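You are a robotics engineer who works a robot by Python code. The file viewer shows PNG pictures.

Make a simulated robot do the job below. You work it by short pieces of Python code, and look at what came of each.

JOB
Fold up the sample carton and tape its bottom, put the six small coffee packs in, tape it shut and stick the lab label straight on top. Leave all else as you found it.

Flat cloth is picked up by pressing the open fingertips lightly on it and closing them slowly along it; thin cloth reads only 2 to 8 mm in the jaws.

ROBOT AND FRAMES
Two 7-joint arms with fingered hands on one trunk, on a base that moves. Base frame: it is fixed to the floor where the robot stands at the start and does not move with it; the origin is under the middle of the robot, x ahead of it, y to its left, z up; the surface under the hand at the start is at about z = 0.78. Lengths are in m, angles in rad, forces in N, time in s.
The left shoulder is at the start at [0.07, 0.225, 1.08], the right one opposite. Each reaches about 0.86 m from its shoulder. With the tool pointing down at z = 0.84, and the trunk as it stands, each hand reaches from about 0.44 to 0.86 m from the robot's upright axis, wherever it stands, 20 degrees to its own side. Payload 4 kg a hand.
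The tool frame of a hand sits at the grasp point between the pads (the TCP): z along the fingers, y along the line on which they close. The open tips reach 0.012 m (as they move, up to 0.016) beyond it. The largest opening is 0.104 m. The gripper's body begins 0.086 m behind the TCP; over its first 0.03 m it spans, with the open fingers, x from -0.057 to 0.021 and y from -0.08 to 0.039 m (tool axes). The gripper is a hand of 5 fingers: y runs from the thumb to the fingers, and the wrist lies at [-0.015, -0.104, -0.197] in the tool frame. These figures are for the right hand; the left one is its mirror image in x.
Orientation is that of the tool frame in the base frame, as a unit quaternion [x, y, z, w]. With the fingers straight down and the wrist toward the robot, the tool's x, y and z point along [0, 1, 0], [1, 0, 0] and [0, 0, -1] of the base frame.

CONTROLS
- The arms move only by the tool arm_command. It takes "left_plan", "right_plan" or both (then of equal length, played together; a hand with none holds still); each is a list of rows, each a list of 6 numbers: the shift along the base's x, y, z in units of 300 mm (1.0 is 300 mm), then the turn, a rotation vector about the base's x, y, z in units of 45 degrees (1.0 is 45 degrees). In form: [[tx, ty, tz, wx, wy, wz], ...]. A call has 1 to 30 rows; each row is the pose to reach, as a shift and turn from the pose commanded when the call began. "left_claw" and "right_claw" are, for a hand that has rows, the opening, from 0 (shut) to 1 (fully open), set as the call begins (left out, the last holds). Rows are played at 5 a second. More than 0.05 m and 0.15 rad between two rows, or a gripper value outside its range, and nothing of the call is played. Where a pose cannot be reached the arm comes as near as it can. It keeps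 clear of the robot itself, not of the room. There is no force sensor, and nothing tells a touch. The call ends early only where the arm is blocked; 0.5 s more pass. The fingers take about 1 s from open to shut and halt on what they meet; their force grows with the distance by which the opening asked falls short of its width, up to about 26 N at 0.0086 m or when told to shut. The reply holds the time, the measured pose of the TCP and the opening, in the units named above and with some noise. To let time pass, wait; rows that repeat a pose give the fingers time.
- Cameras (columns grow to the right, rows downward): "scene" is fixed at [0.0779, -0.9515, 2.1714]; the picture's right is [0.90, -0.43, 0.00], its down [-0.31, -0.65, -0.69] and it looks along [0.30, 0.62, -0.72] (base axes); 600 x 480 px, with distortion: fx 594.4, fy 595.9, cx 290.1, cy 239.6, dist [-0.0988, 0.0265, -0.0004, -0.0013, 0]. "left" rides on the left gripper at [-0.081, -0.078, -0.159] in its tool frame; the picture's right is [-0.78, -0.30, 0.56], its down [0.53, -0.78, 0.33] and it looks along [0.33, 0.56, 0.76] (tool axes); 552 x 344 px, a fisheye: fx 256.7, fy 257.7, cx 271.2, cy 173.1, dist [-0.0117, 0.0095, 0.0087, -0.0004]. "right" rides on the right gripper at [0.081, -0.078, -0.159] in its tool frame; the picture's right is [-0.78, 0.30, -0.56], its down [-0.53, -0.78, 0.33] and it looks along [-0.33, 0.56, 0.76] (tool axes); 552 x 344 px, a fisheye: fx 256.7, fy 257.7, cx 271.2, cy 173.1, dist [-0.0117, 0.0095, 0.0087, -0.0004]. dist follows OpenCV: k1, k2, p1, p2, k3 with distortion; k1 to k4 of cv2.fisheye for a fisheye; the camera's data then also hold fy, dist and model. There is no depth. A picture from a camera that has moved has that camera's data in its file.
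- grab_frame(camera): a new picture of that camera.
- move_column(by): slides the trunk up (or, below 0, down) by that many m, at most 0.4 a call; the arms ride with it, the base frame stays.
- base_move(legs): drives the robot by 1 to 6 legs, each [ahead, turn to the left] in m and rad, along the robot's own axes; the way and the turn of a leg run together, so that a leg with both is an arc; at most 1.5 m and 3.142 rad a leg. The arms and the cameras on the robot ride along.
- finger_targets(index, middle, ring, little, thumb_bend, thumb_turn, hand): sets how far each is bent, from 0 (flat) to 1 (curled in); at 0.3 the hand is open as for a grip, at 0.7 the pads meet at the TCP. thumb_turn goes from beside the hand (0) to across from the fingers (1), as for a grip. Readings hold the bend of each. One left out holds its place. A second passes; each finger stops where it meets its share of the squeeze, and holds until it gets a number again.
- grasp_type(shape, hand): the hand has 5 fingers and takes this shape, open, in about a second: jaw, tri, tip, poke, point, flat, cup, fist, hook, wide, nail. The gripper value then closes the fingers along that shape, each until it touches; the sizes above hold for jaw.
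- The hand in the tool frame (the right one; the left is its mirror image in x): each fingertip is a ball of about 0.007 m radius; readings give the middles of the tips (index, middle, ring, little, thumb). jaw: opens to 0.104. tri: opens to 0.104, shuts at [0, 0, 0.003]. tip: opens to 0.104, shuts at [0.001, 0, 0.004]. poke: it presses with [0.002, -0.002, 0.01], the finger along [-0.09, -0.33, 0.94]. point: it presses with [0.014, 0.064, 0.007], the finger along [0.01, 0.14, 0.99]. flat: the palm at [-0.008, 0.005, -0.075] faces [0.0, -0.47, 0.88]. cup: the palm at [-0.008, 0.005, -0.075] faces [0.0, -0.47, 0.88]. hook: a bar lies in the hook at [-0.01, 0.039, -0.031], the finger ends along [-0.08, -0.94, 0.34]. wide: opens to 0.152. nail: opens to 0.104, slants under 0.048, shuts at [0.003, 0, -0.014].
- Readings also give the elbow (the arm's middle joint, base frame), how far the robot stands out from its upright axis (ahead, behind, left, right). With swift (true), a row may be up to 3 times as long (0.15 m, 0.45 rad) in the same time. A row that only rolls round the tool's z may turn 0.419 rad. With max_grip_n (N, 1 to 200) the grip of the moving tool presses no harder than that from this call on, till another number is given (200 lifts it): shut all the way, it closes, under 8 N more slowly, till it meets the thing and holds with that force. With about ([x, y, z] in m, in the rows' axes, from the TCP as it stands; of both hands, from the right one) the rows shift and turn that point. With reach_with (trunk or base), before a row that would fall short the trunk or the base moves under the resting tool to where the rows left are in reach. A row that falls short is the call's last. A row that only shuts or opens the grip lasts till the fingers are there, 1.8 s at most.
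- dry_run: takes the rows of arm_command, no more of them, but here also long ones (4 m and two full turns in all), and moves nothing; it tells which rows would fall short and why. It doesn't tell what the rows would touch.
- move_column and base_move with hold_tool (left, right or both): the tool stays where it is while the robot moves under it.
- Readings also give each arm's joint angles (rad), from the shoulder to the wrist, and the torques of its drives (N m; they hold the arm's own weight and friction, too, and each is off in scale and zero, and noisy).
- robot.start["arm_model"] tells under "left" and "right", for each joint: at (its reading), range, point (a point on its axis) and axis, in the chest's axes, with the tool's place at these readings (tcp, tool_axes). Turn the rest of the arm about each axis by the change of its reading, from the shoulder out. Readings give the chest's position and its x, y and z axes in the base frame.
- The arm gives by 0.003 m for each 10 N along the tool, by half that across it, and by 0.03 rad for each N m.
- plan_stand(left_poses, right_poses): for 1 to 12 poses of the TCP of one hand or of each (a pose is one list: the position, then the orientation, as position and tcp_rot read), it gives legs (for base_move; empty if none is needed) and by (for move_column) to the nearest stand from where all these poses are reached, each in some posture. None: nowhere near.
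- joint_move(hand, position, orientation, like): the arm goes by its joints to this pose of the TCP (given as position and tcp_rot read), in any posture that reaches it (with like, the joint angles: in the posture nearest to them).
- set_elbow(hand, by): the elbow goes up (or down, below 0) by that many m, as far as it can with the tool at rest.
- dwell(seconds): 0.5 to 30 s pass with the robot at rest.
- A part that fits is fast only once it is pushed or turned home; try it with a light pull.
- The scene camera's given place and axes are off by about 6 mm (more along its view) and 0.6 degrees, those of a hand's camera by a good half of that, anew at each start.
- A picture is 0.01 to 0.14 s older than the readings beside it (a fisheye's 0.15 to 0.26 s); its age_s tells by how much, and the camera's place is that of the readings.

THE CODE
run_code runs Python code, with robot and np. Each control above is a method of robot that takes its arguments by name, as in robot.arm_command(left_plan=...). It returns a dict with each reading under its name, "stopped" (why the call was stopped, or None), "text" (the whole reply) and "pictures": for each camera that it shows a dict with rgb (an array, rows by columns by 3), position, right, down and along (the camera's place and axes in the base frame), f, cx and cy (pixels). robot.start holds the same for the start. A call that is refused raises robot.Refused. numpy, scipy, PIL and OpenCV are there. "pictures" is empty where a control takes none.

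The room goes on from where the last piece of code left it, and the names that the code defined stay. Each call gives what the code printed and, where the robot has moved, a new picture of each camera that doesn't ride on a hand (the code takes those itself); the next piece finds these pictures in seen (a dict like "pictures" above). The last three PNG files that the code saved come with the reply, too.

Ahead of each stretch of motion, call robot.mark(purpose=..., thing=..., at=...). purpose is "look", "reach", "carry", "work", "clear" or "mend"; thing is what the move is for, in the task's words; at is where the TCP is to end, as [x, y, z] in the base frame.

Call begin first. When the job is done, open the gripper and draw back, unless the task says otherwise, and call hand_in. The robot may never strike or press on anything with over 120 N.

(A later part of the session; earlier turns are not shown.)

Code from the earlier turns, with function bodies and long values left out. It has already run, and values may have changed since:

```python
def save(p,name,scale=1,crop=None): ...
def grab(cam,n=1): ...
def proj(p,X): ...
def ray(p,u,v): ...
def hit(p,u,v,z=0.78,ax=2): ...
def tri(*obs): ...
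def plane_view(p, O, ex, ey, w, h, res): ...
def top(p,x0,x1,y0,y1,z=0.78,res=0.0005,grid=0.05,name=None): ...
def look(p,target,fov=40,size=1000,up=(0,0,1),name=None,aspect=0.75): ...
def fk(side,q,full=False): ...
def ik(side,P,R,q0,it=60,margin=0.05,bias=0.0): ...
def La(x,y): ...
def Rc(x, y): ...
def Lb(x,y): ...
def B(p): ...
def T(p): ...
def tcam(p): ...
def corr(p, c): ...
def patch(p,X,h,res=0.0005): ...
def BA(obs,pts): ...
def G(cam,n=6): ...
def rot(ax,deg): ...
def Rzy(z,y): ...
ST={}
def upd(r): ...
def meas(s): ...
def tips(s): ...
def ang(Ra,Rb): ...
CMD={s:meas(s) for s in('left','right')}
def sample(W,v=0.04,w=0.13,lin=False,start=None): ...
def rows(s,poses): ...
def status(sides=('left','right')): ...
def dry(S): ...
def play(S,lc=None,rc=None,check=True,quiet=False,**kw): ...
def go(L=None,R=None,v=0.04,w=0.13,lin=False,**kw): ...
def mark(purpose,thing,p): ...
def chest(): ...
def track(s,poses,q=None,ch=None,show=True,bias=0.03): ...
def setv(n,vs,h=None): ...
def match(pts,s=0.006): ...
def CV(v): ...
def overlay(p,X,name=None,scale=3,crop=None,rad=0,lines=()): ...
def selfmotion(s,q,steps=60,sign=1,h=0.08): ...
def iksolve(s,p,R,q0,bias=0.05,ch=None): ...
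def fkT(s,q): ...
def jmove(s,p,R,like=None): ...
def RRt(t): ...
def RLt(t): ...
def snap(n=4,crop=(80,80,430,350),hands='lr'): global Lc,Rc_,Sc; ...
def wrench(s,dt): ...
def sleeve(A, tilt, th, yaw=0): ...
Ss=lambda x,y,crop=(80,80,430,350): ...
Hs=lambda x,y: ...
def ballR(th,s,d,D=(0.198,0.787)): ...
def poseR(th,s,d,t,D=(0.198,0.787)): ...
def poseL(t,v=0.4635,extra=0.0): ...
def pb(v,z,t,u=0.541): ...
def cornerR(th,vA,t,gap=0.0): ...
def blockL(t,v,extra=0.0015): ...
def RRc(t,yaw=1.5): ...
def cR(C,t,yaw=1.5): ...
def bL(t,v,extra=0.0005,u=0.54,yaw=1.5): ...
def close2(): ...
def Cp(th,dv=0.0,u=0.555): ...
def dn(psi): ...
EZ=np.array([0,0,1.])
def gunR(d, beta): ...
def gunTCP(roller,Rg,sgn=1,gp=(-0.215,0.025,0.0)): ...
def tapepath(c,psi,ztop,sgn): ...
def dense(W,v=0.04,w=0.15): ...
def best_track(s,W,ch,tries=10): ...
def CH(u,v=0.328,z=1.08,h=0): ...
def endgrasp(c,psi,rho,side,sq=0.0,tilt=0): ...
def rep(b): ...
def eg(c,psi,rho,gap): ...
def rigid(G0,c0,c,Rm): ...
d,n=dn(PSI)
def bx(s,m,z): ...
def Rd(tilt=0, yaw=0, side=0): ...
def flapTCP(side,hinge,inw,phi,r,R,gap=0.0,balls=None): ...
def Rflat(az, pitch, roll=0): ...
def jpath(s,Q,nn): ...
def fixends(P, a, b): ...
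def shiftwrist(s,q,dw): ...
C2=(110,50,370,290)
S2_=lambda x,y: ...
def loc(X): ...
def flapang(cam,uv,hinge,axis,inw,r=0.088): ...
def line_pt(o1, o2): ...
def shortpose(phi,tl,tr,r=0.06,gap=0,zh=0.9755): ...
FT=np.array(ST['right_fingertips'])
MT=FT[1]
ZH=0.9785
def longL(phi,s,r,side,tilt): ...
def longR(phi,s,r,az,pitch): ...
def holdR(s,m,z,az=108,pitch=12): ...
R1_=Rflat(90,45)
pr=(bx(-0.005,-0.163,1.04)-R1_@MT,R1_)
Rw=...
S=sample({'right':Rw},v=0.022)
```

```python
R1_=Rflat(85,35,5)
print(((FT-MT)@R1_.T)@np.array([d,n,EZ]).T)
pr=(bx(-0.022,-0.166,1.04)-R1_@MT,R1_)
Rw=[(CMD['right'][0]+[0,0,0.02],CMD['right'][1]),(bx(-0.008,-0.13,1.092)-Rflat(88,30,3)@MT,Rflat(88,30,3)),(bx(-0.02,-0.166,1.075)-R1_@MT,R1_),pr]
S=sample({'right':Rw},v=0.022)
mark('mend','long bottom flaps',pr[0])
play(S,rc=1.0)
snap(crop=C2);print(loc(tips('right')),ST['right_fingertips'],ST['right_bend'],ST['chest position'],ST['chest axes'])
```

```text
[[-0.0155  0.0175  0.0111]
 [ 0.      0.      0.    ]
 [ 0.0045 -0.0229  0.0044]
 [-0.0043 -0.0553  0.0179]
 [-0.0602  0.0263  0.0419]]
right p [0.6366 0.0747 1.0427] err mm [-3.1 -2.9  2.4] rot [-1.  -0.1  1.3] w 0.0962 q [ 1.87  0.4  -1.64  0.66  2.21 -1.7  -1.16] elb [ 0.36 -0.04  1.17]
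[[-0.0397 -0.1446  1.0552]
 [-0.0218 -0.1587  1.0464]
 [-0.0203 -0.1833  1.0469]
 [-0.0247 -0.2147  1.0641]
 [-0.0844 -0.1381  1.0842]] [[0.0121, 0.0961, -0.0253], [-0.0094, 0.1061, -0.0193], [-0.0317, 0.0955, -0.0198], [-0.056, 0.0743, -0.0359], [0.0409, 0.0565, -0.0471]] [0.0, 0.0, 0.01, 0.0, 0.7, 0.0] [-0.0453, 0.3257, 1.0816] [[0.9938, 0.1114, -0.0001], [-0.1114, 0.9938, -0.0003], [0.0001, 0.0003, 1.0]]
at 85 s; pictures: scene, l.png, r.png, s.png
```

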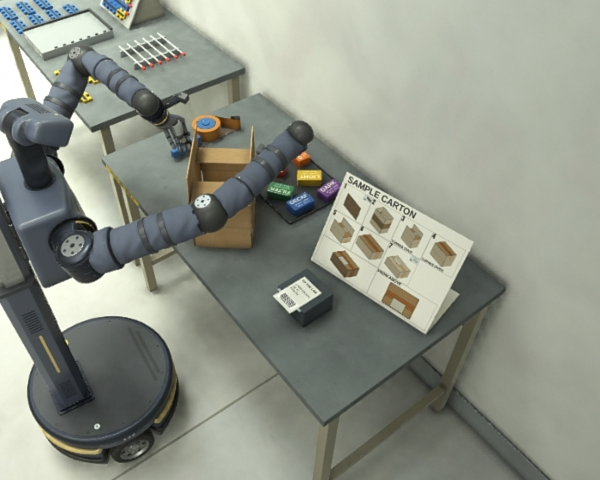

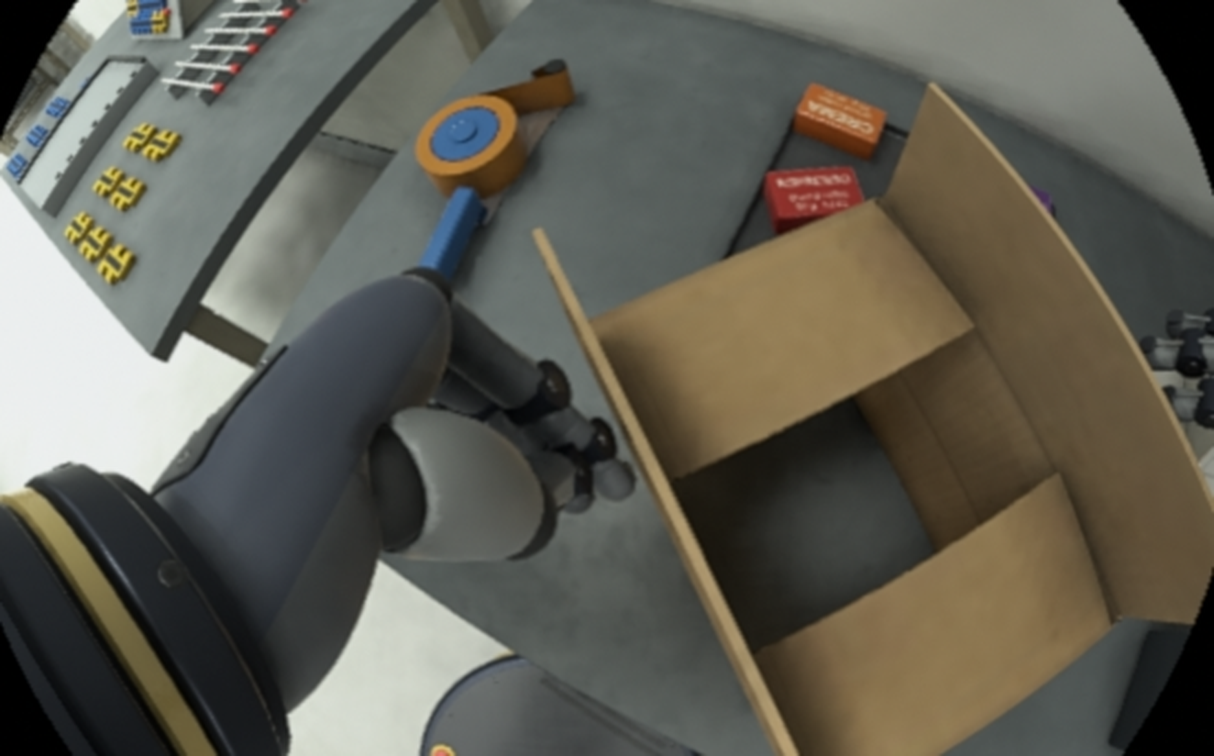

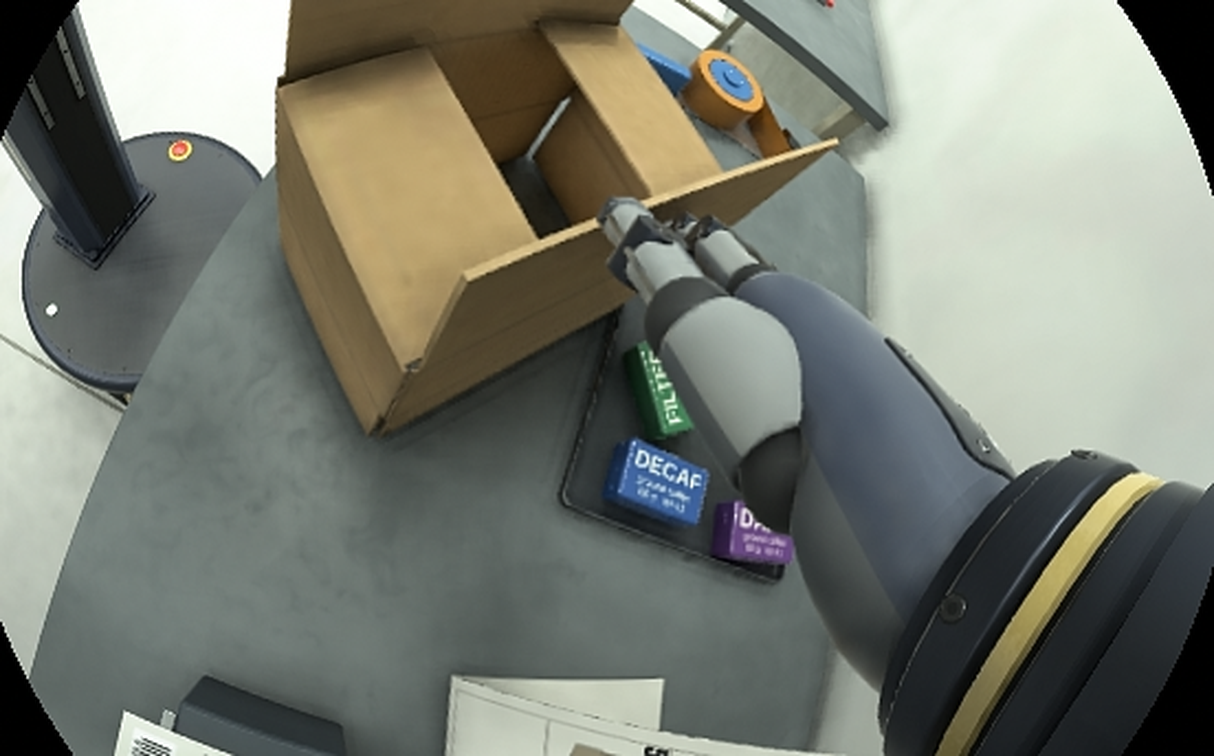

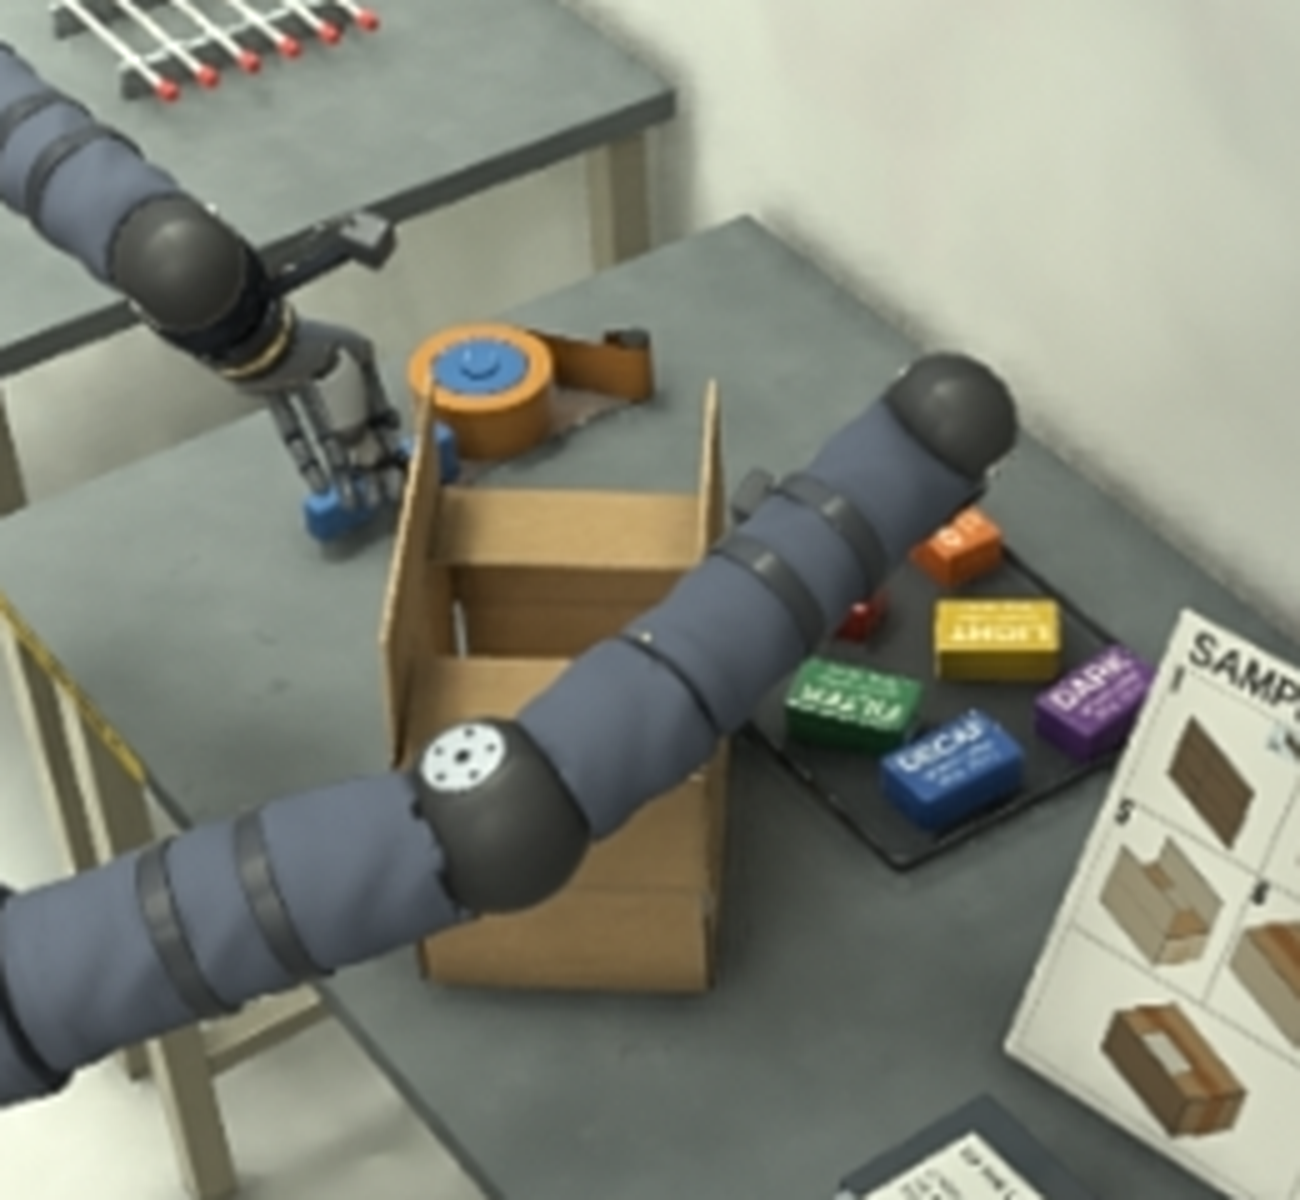

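```python
CMD['right']=meas('right');CMD['left']=meas('left')
FT=np.array(ST['right_fingertips']);MT=FT[1]
def longL(phi,s,r,side,tilt,off,gap=0): return flapTCP('left',bx(s,0.090+off,ZH),-n,phi,r,Rd(tilt,0,side),gap,np.array(ST['left_fingertips']))
def longR(phi,s,r,az,pitch,off,gap=0):
    R=Rflat(az,pitch);p,R=flapTCP('right',bx(s,-0.090+off,ZH),n,phi,r,R,gap,FT[:3]-MT);return p-R@MT,R
o=-0.042
Lw=[longL(0,0.035,0.056,-24,-15,o,0.001),longL(12,0.028,0.056,-24,-15,o+0.002),longL(28,0.03,0.055,-23,-15,o+0.016),longL(45,0.038,0.054,-21,-15,o+0.03)]
Rw=[longR(0,-0.008,0.056,91,31,o,0.002),longR(12,0.0,0.058,94,30,o+0.002),longR(28,0.006,0.061,97,28,o+0.016),longR(45,0.014,0.065,100,26,o+0.03)]
for p,R in Rw: print(loc(p+FT[[0,1,4]]@R.T).round(3).tolist())
S=sample({'left':Lw,'right':Rw},v=0.012)
mark('work','long bottom flaps',Rw[-1][0])
play(S)
snap(crop=C2);print(loc(tips('right')),loc(tips('left')))
```

```text
[[-0.028, -0.142, 1.041], [-0.008, -0.154, 1.034], [-0.076, -0.142, 1.065]]
[[-0.021, -0.124, 1.045], [0.0, -0.135, 1.039], [-0.07, -0.127, 1.068]]
[[-0.016, -0.09, 1.045], [0.006, -0.1, 1.039], [-0.065, -0.096, 1.067]]
[[-0.008, -0.055, 1.037], [0.014, -0.063, 1.032], [-0.057, -0.063, 1.058]]
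left p [0.5124 0.3541 1.0307] err mm [-10.8   5.7   5.4] rot [-0.   0.3 -0.3] w 0.0 q [ 2.15  0.54 -1.73  2.    1.57 -1.59  2.53] elb [0.37 0.68 1.24]
right p [0.6201 0.1427 1.0146] err mm [ 10.2 -16.6   6.1] rot [ 3.  -0.2 -5.6] w 0.0962 q [ 1.76  0.48 -1.53  0.92  2.33 -1.53 -1.23] elb [ 0.35 -0.07  1.14]
[[-0.0066 -0.0995  1.0386]
 [ 0.015  -0.0982  1.0414]
 [ 0.0173 -0.114   1.043 ]
 [ 0.0152 -0.1469  1.0574]
 [-0.0608 -0.0838  1.066 ]] [[0.0287 0.0569 1.0364]
 [0.0363 0.0696 1.024 ]
 [0.0404 0.0854 1.0206]
 [0.0459 0.1035 1.0251]
 [0.0474 0.0621 1.0317]]
at 87 s; pictures: scene, l.png, r.png, s.png
```

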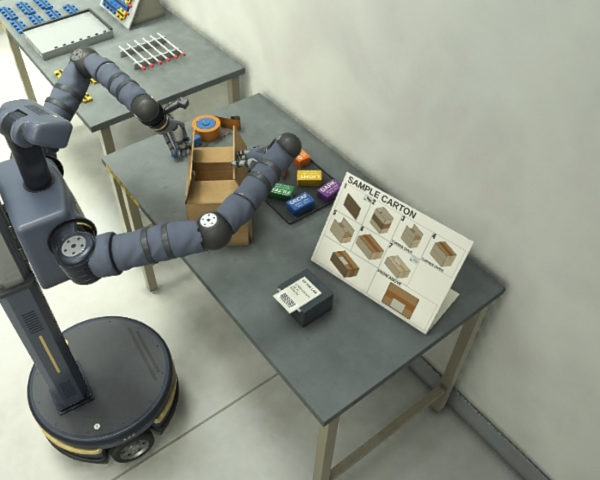

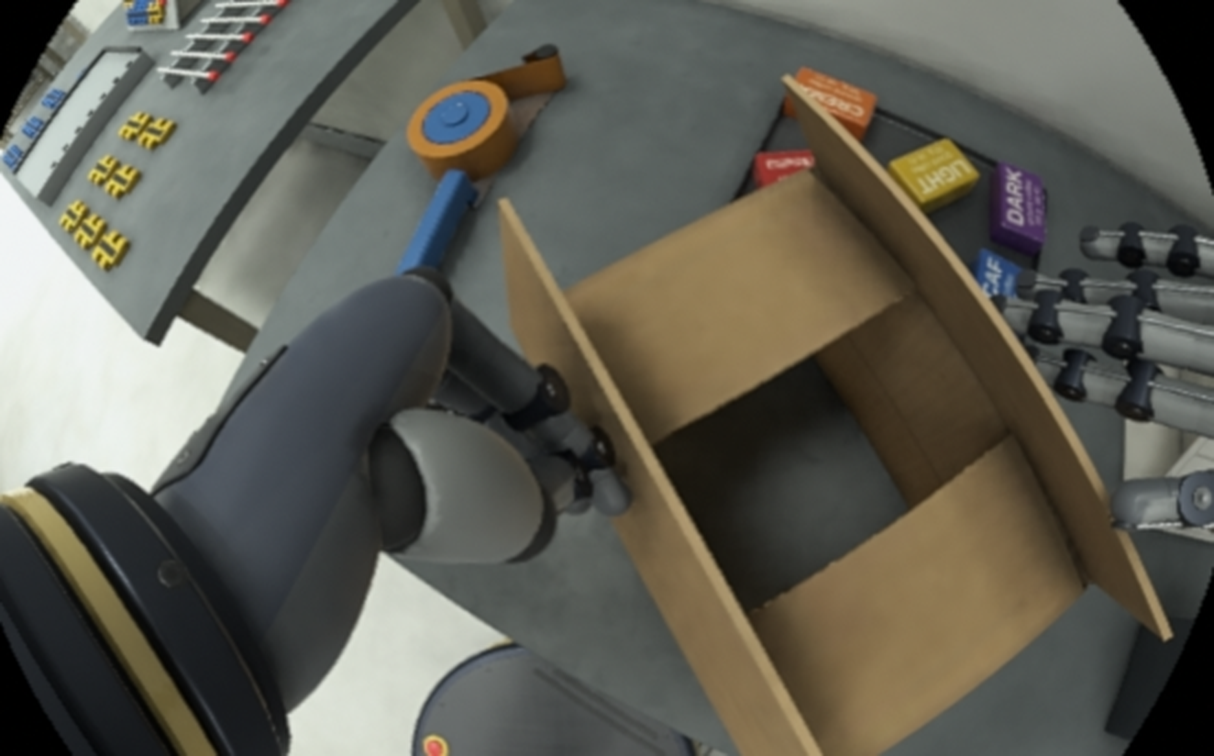

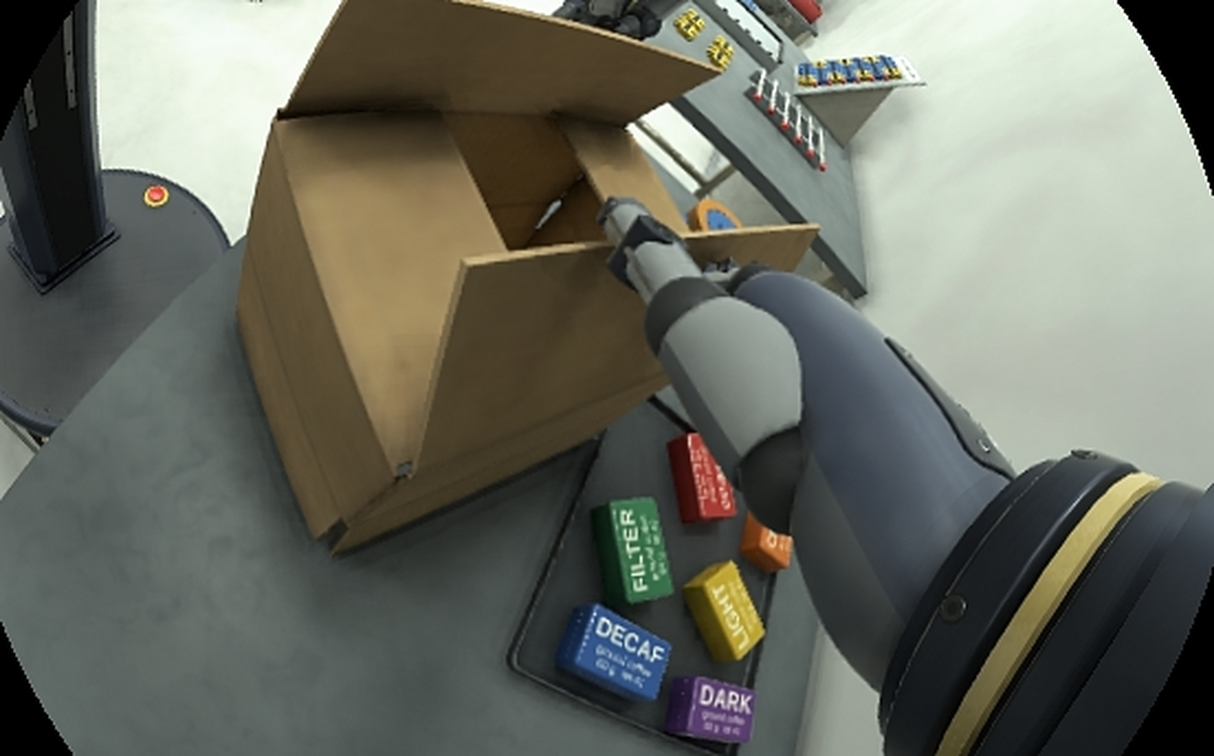

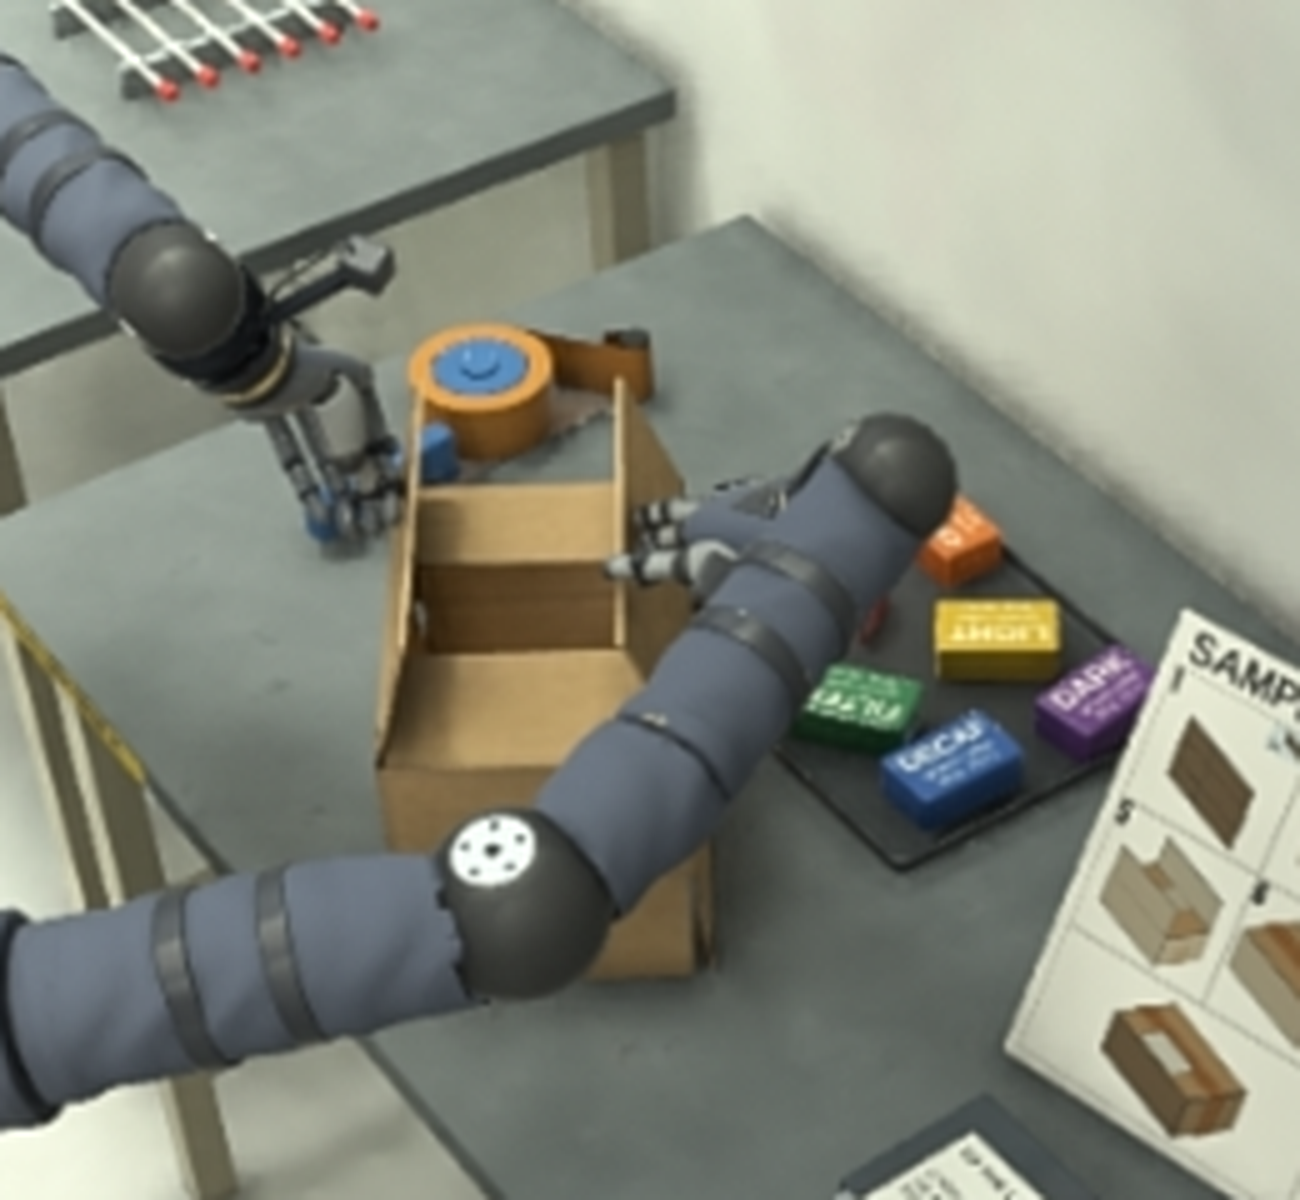

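```python
print(ST['left_joint torques'],ST['right_joint torques'])
Lj,Rj,Sj=Lc,Rc_,Sc
o=-0.036
Lw=[longL(20,0.03,0.056,-23,-15,o+0.008),longL(0,0.035,0.06,-24,-15,o+0.004,0.006)]
Rw=[longR(20,0.004,0.066,96,29,o),longR(0,-0.006,0.066,92,31,o,0.006)]
mark('mend','long bottom flaps',Rw[-1][0])
go(L=Lw,R=Rw,v=0.014)
snap(crop=C2)
save(Lj,'a.png',6,(330,60,520,290))
```

```text
[9.5, -5.92, 6.48, -7.62, -4.67, 6.04, 1.16] [13.21, -22.67, 7.26, 14.42, 6.93, -3.96, -0.72]
left p [0.4973 0.3623 1.0381] err mm [-1.7  0.6 -0.4] rot [-0.3  0.2  0. ] w 0.0 q [ 2.19  0.58 -1.72  2.09  1.57 -1.58  2.6 ] elb [0.36 0.69 1.25]
right p [0.6557 0.0916 1.034 ] err mm [-0.6  1.3  3.4] rot [ 1.1 -0.6 -0. ] w 0.0001 q [ 1.82  0.32 -1.56  0.5   2.22 -1.73 -1.39] elb [ 0.37 -0.02  1.16]
at 90 s; pictures: scene, r.png, s.png, a.png
```

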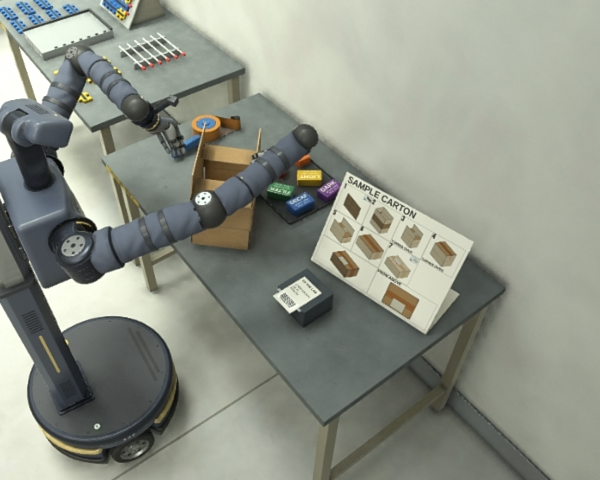

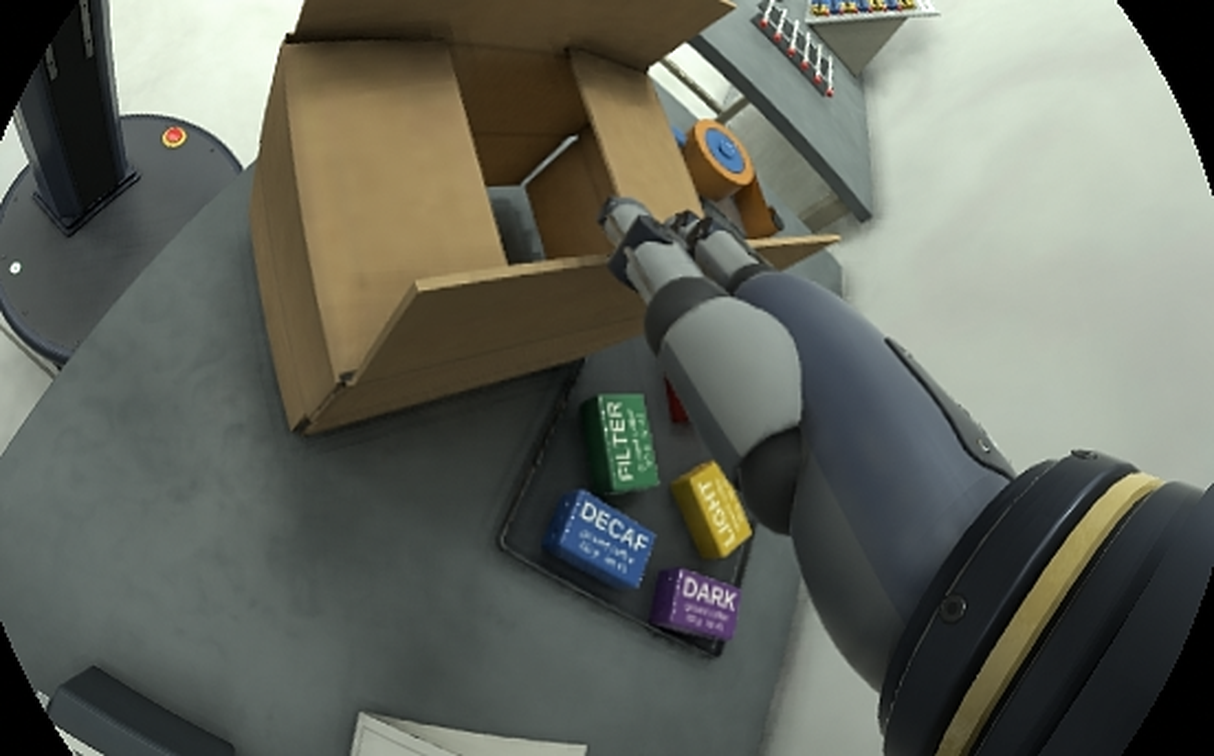

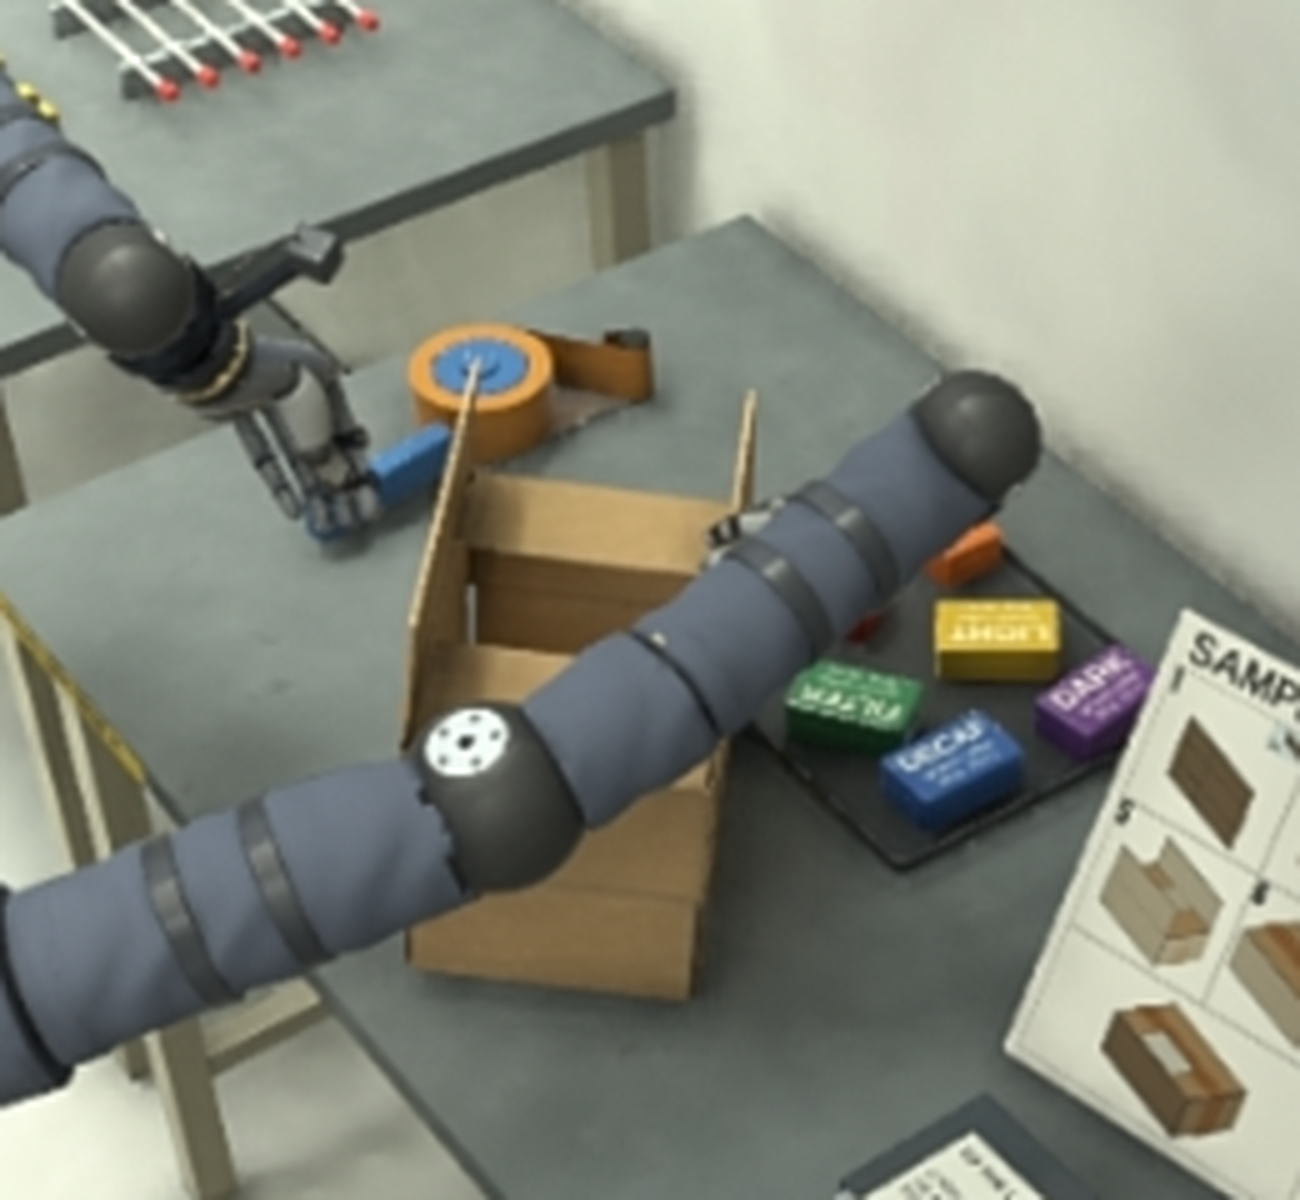

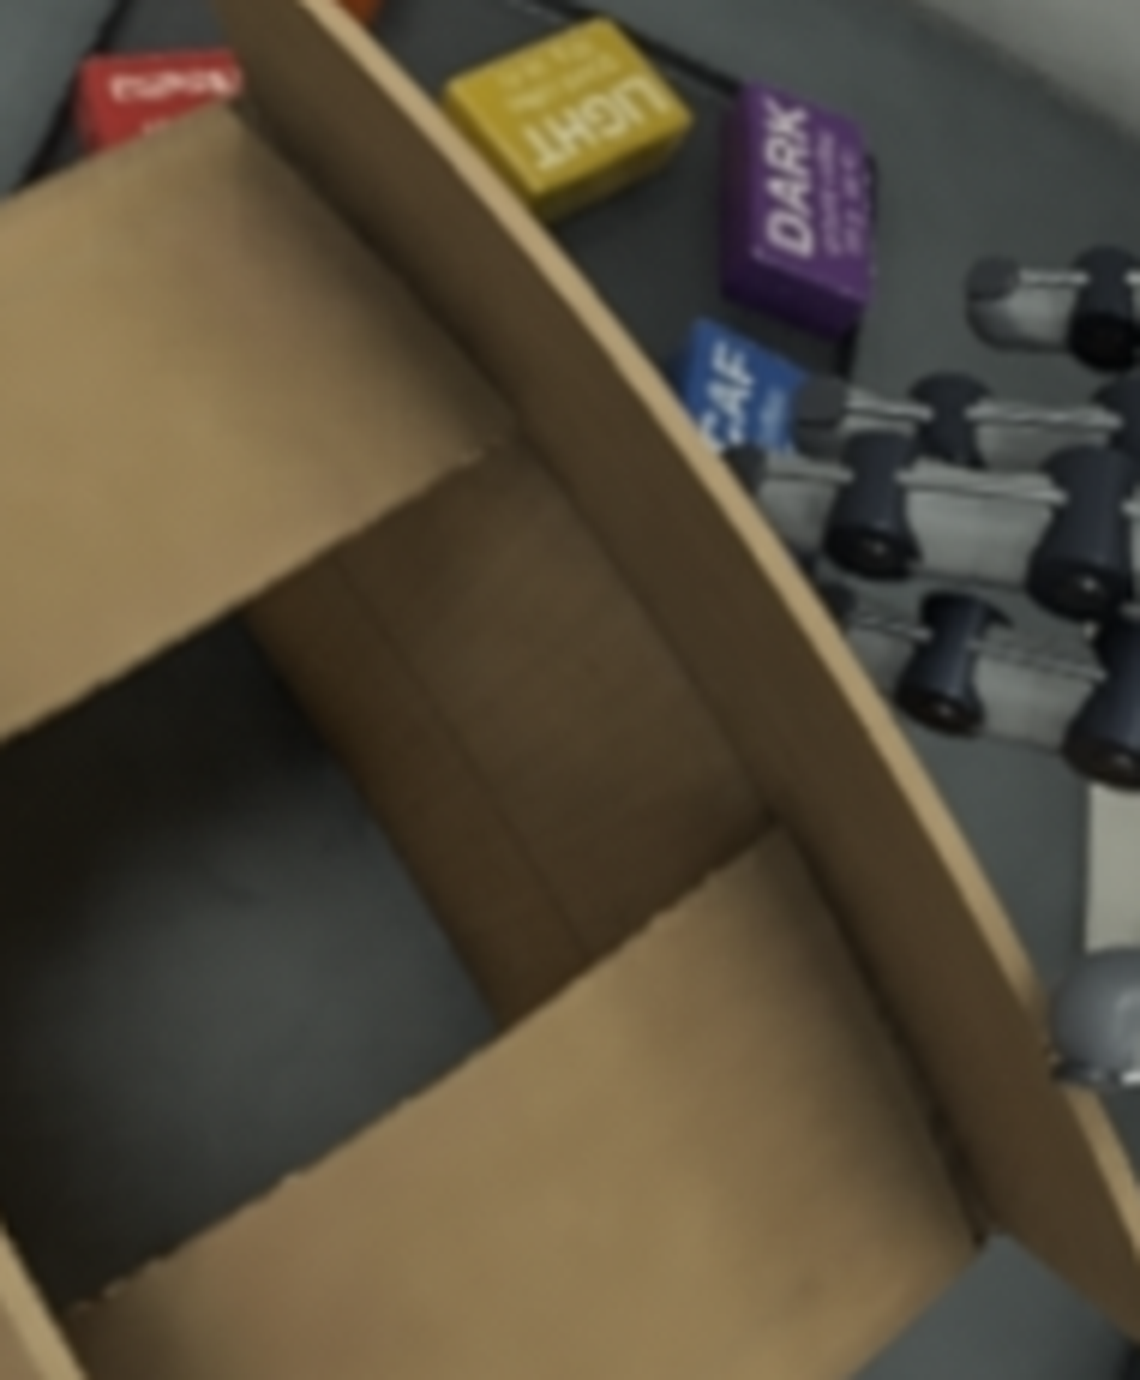

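```python
print('top nearR',loc(tri((Sc,*S2_(712,660)),(Rc_,*Hs(416,284)))[0]))
for k,o in [('top farR',[(Sc,*S2_(750,392)),(Rc_,*Hs(838,238))]),('top farL',[(Sc,*S2_(476,358)),(Rc_,*Hs(731,3))]),('hinge nearL',[(Sc,*S2_(404,748)),(Rc_,*Hs(288,40))]),('hinge nearR',[(Sc,*S2_(712,790)),(Rc_,*Hs(346,380))]),('foot nearR',[(Sc,*S2_(690,998)),(Rc_,*Hs(296,430))]),('hinge farL',[(Sc,*S2_(472,476)),(Rc_,*Hs(649,68))])]:
    X,e=tri(*o);print(k,loc(X),e)
print(loc(tips('right')),loc(tips('left')),ST['right_joint torques'])
save(Lc,'l.png',2.2)
```

```text
top nearR [-0.1422 -0.137   1.0696]
top farR [ 0.1178 -0.1583  1.064 ] [0.0019, 0.0019]
top farL [0.1275 0.0121 1.0843] [0.0001, 0.0001]
hinge nearL [-0.1266  0.0453  0.9927] [0.0012, 0.0012]
hinge nearR [-0.1438 -0.1334  0.9725] [0.0015, 0.0015]
foot nearR [-0.144  -0.1133  0.7943] [0.0004, 0.0004]
hinge farL [0.1252 0.021  0.9984] [0.0029, 0.0029]
[[-0.026  -0.1382  1.0563]
 [-0.004  -0.1586  1.0457]
 [-0.0006 -0.1749  1.0511]
 [-0.0026 -0.2066  1.0681]
 [-0.0749 -0.1395  1.0789]] [[0.0309 0.0713 1.0393]
 [0.0343 0.0863 1.0309]
 [0.0383 0.1019 1.0266]
 [0.0437 0.1203 1.0301]
 [0.0457 0.0794 1.0388]] [17.61, -1.33, 3.06, -0.71, 0.03, 0.05, 0.0]
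at 90 s; pictures: l.png
```

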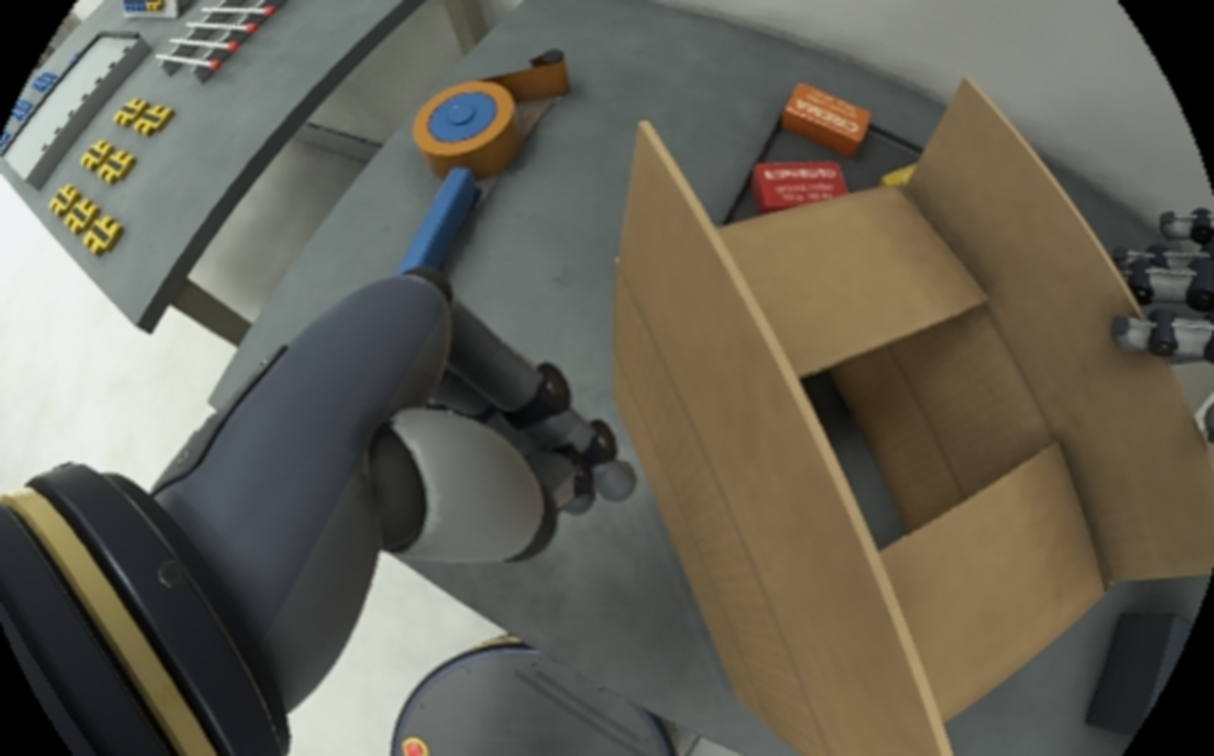

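```python
pR,RR=CMD['right']
Rw=[(pR+0.02*n+0.008*EZ,RR),(pR+0.032*n+0.035*EZ,RR),(pR+0.015*n-0.03*d+0.06*EZ,rot('z',-6)@RR)]
Lw=[(CMD['left'][0]+0.008*n+0.025*EZ,CMD['left'][1]),(bx(0.04,0.075,1.10),Rd(-10,0,-15)),(bx(0.06,0.03,1.12),Rd(-4,0,-5))]
mark('mend','sample carton',Rw[-1][0])
go(L=Lw,R=Rw,v=0.015)
snap(crop=C2)
```

```text
left p [0.5486 0.3571 1.1197] err mm [-2.3  1.3 -0.3] rot [-0.3 -0.   0.3] w 0.0 q [ 2.4   0.23 -1.93  1.49  1.85 -1.78  2.13] elb [0.34 0.58 1.31]
right p [0.6279 0.0737 1.0882] err mm [ 1.  -0.6 -2.4] rot [-0.  -0.4  0.1] w 0.096 q [ 1.92  0.46 -1.57  0.71  2.24 -1.72 -1.18] elb [ 0.35 -0.05  1.18]
at 93 s; pictures: scene, l.png, r.png, s.png
```

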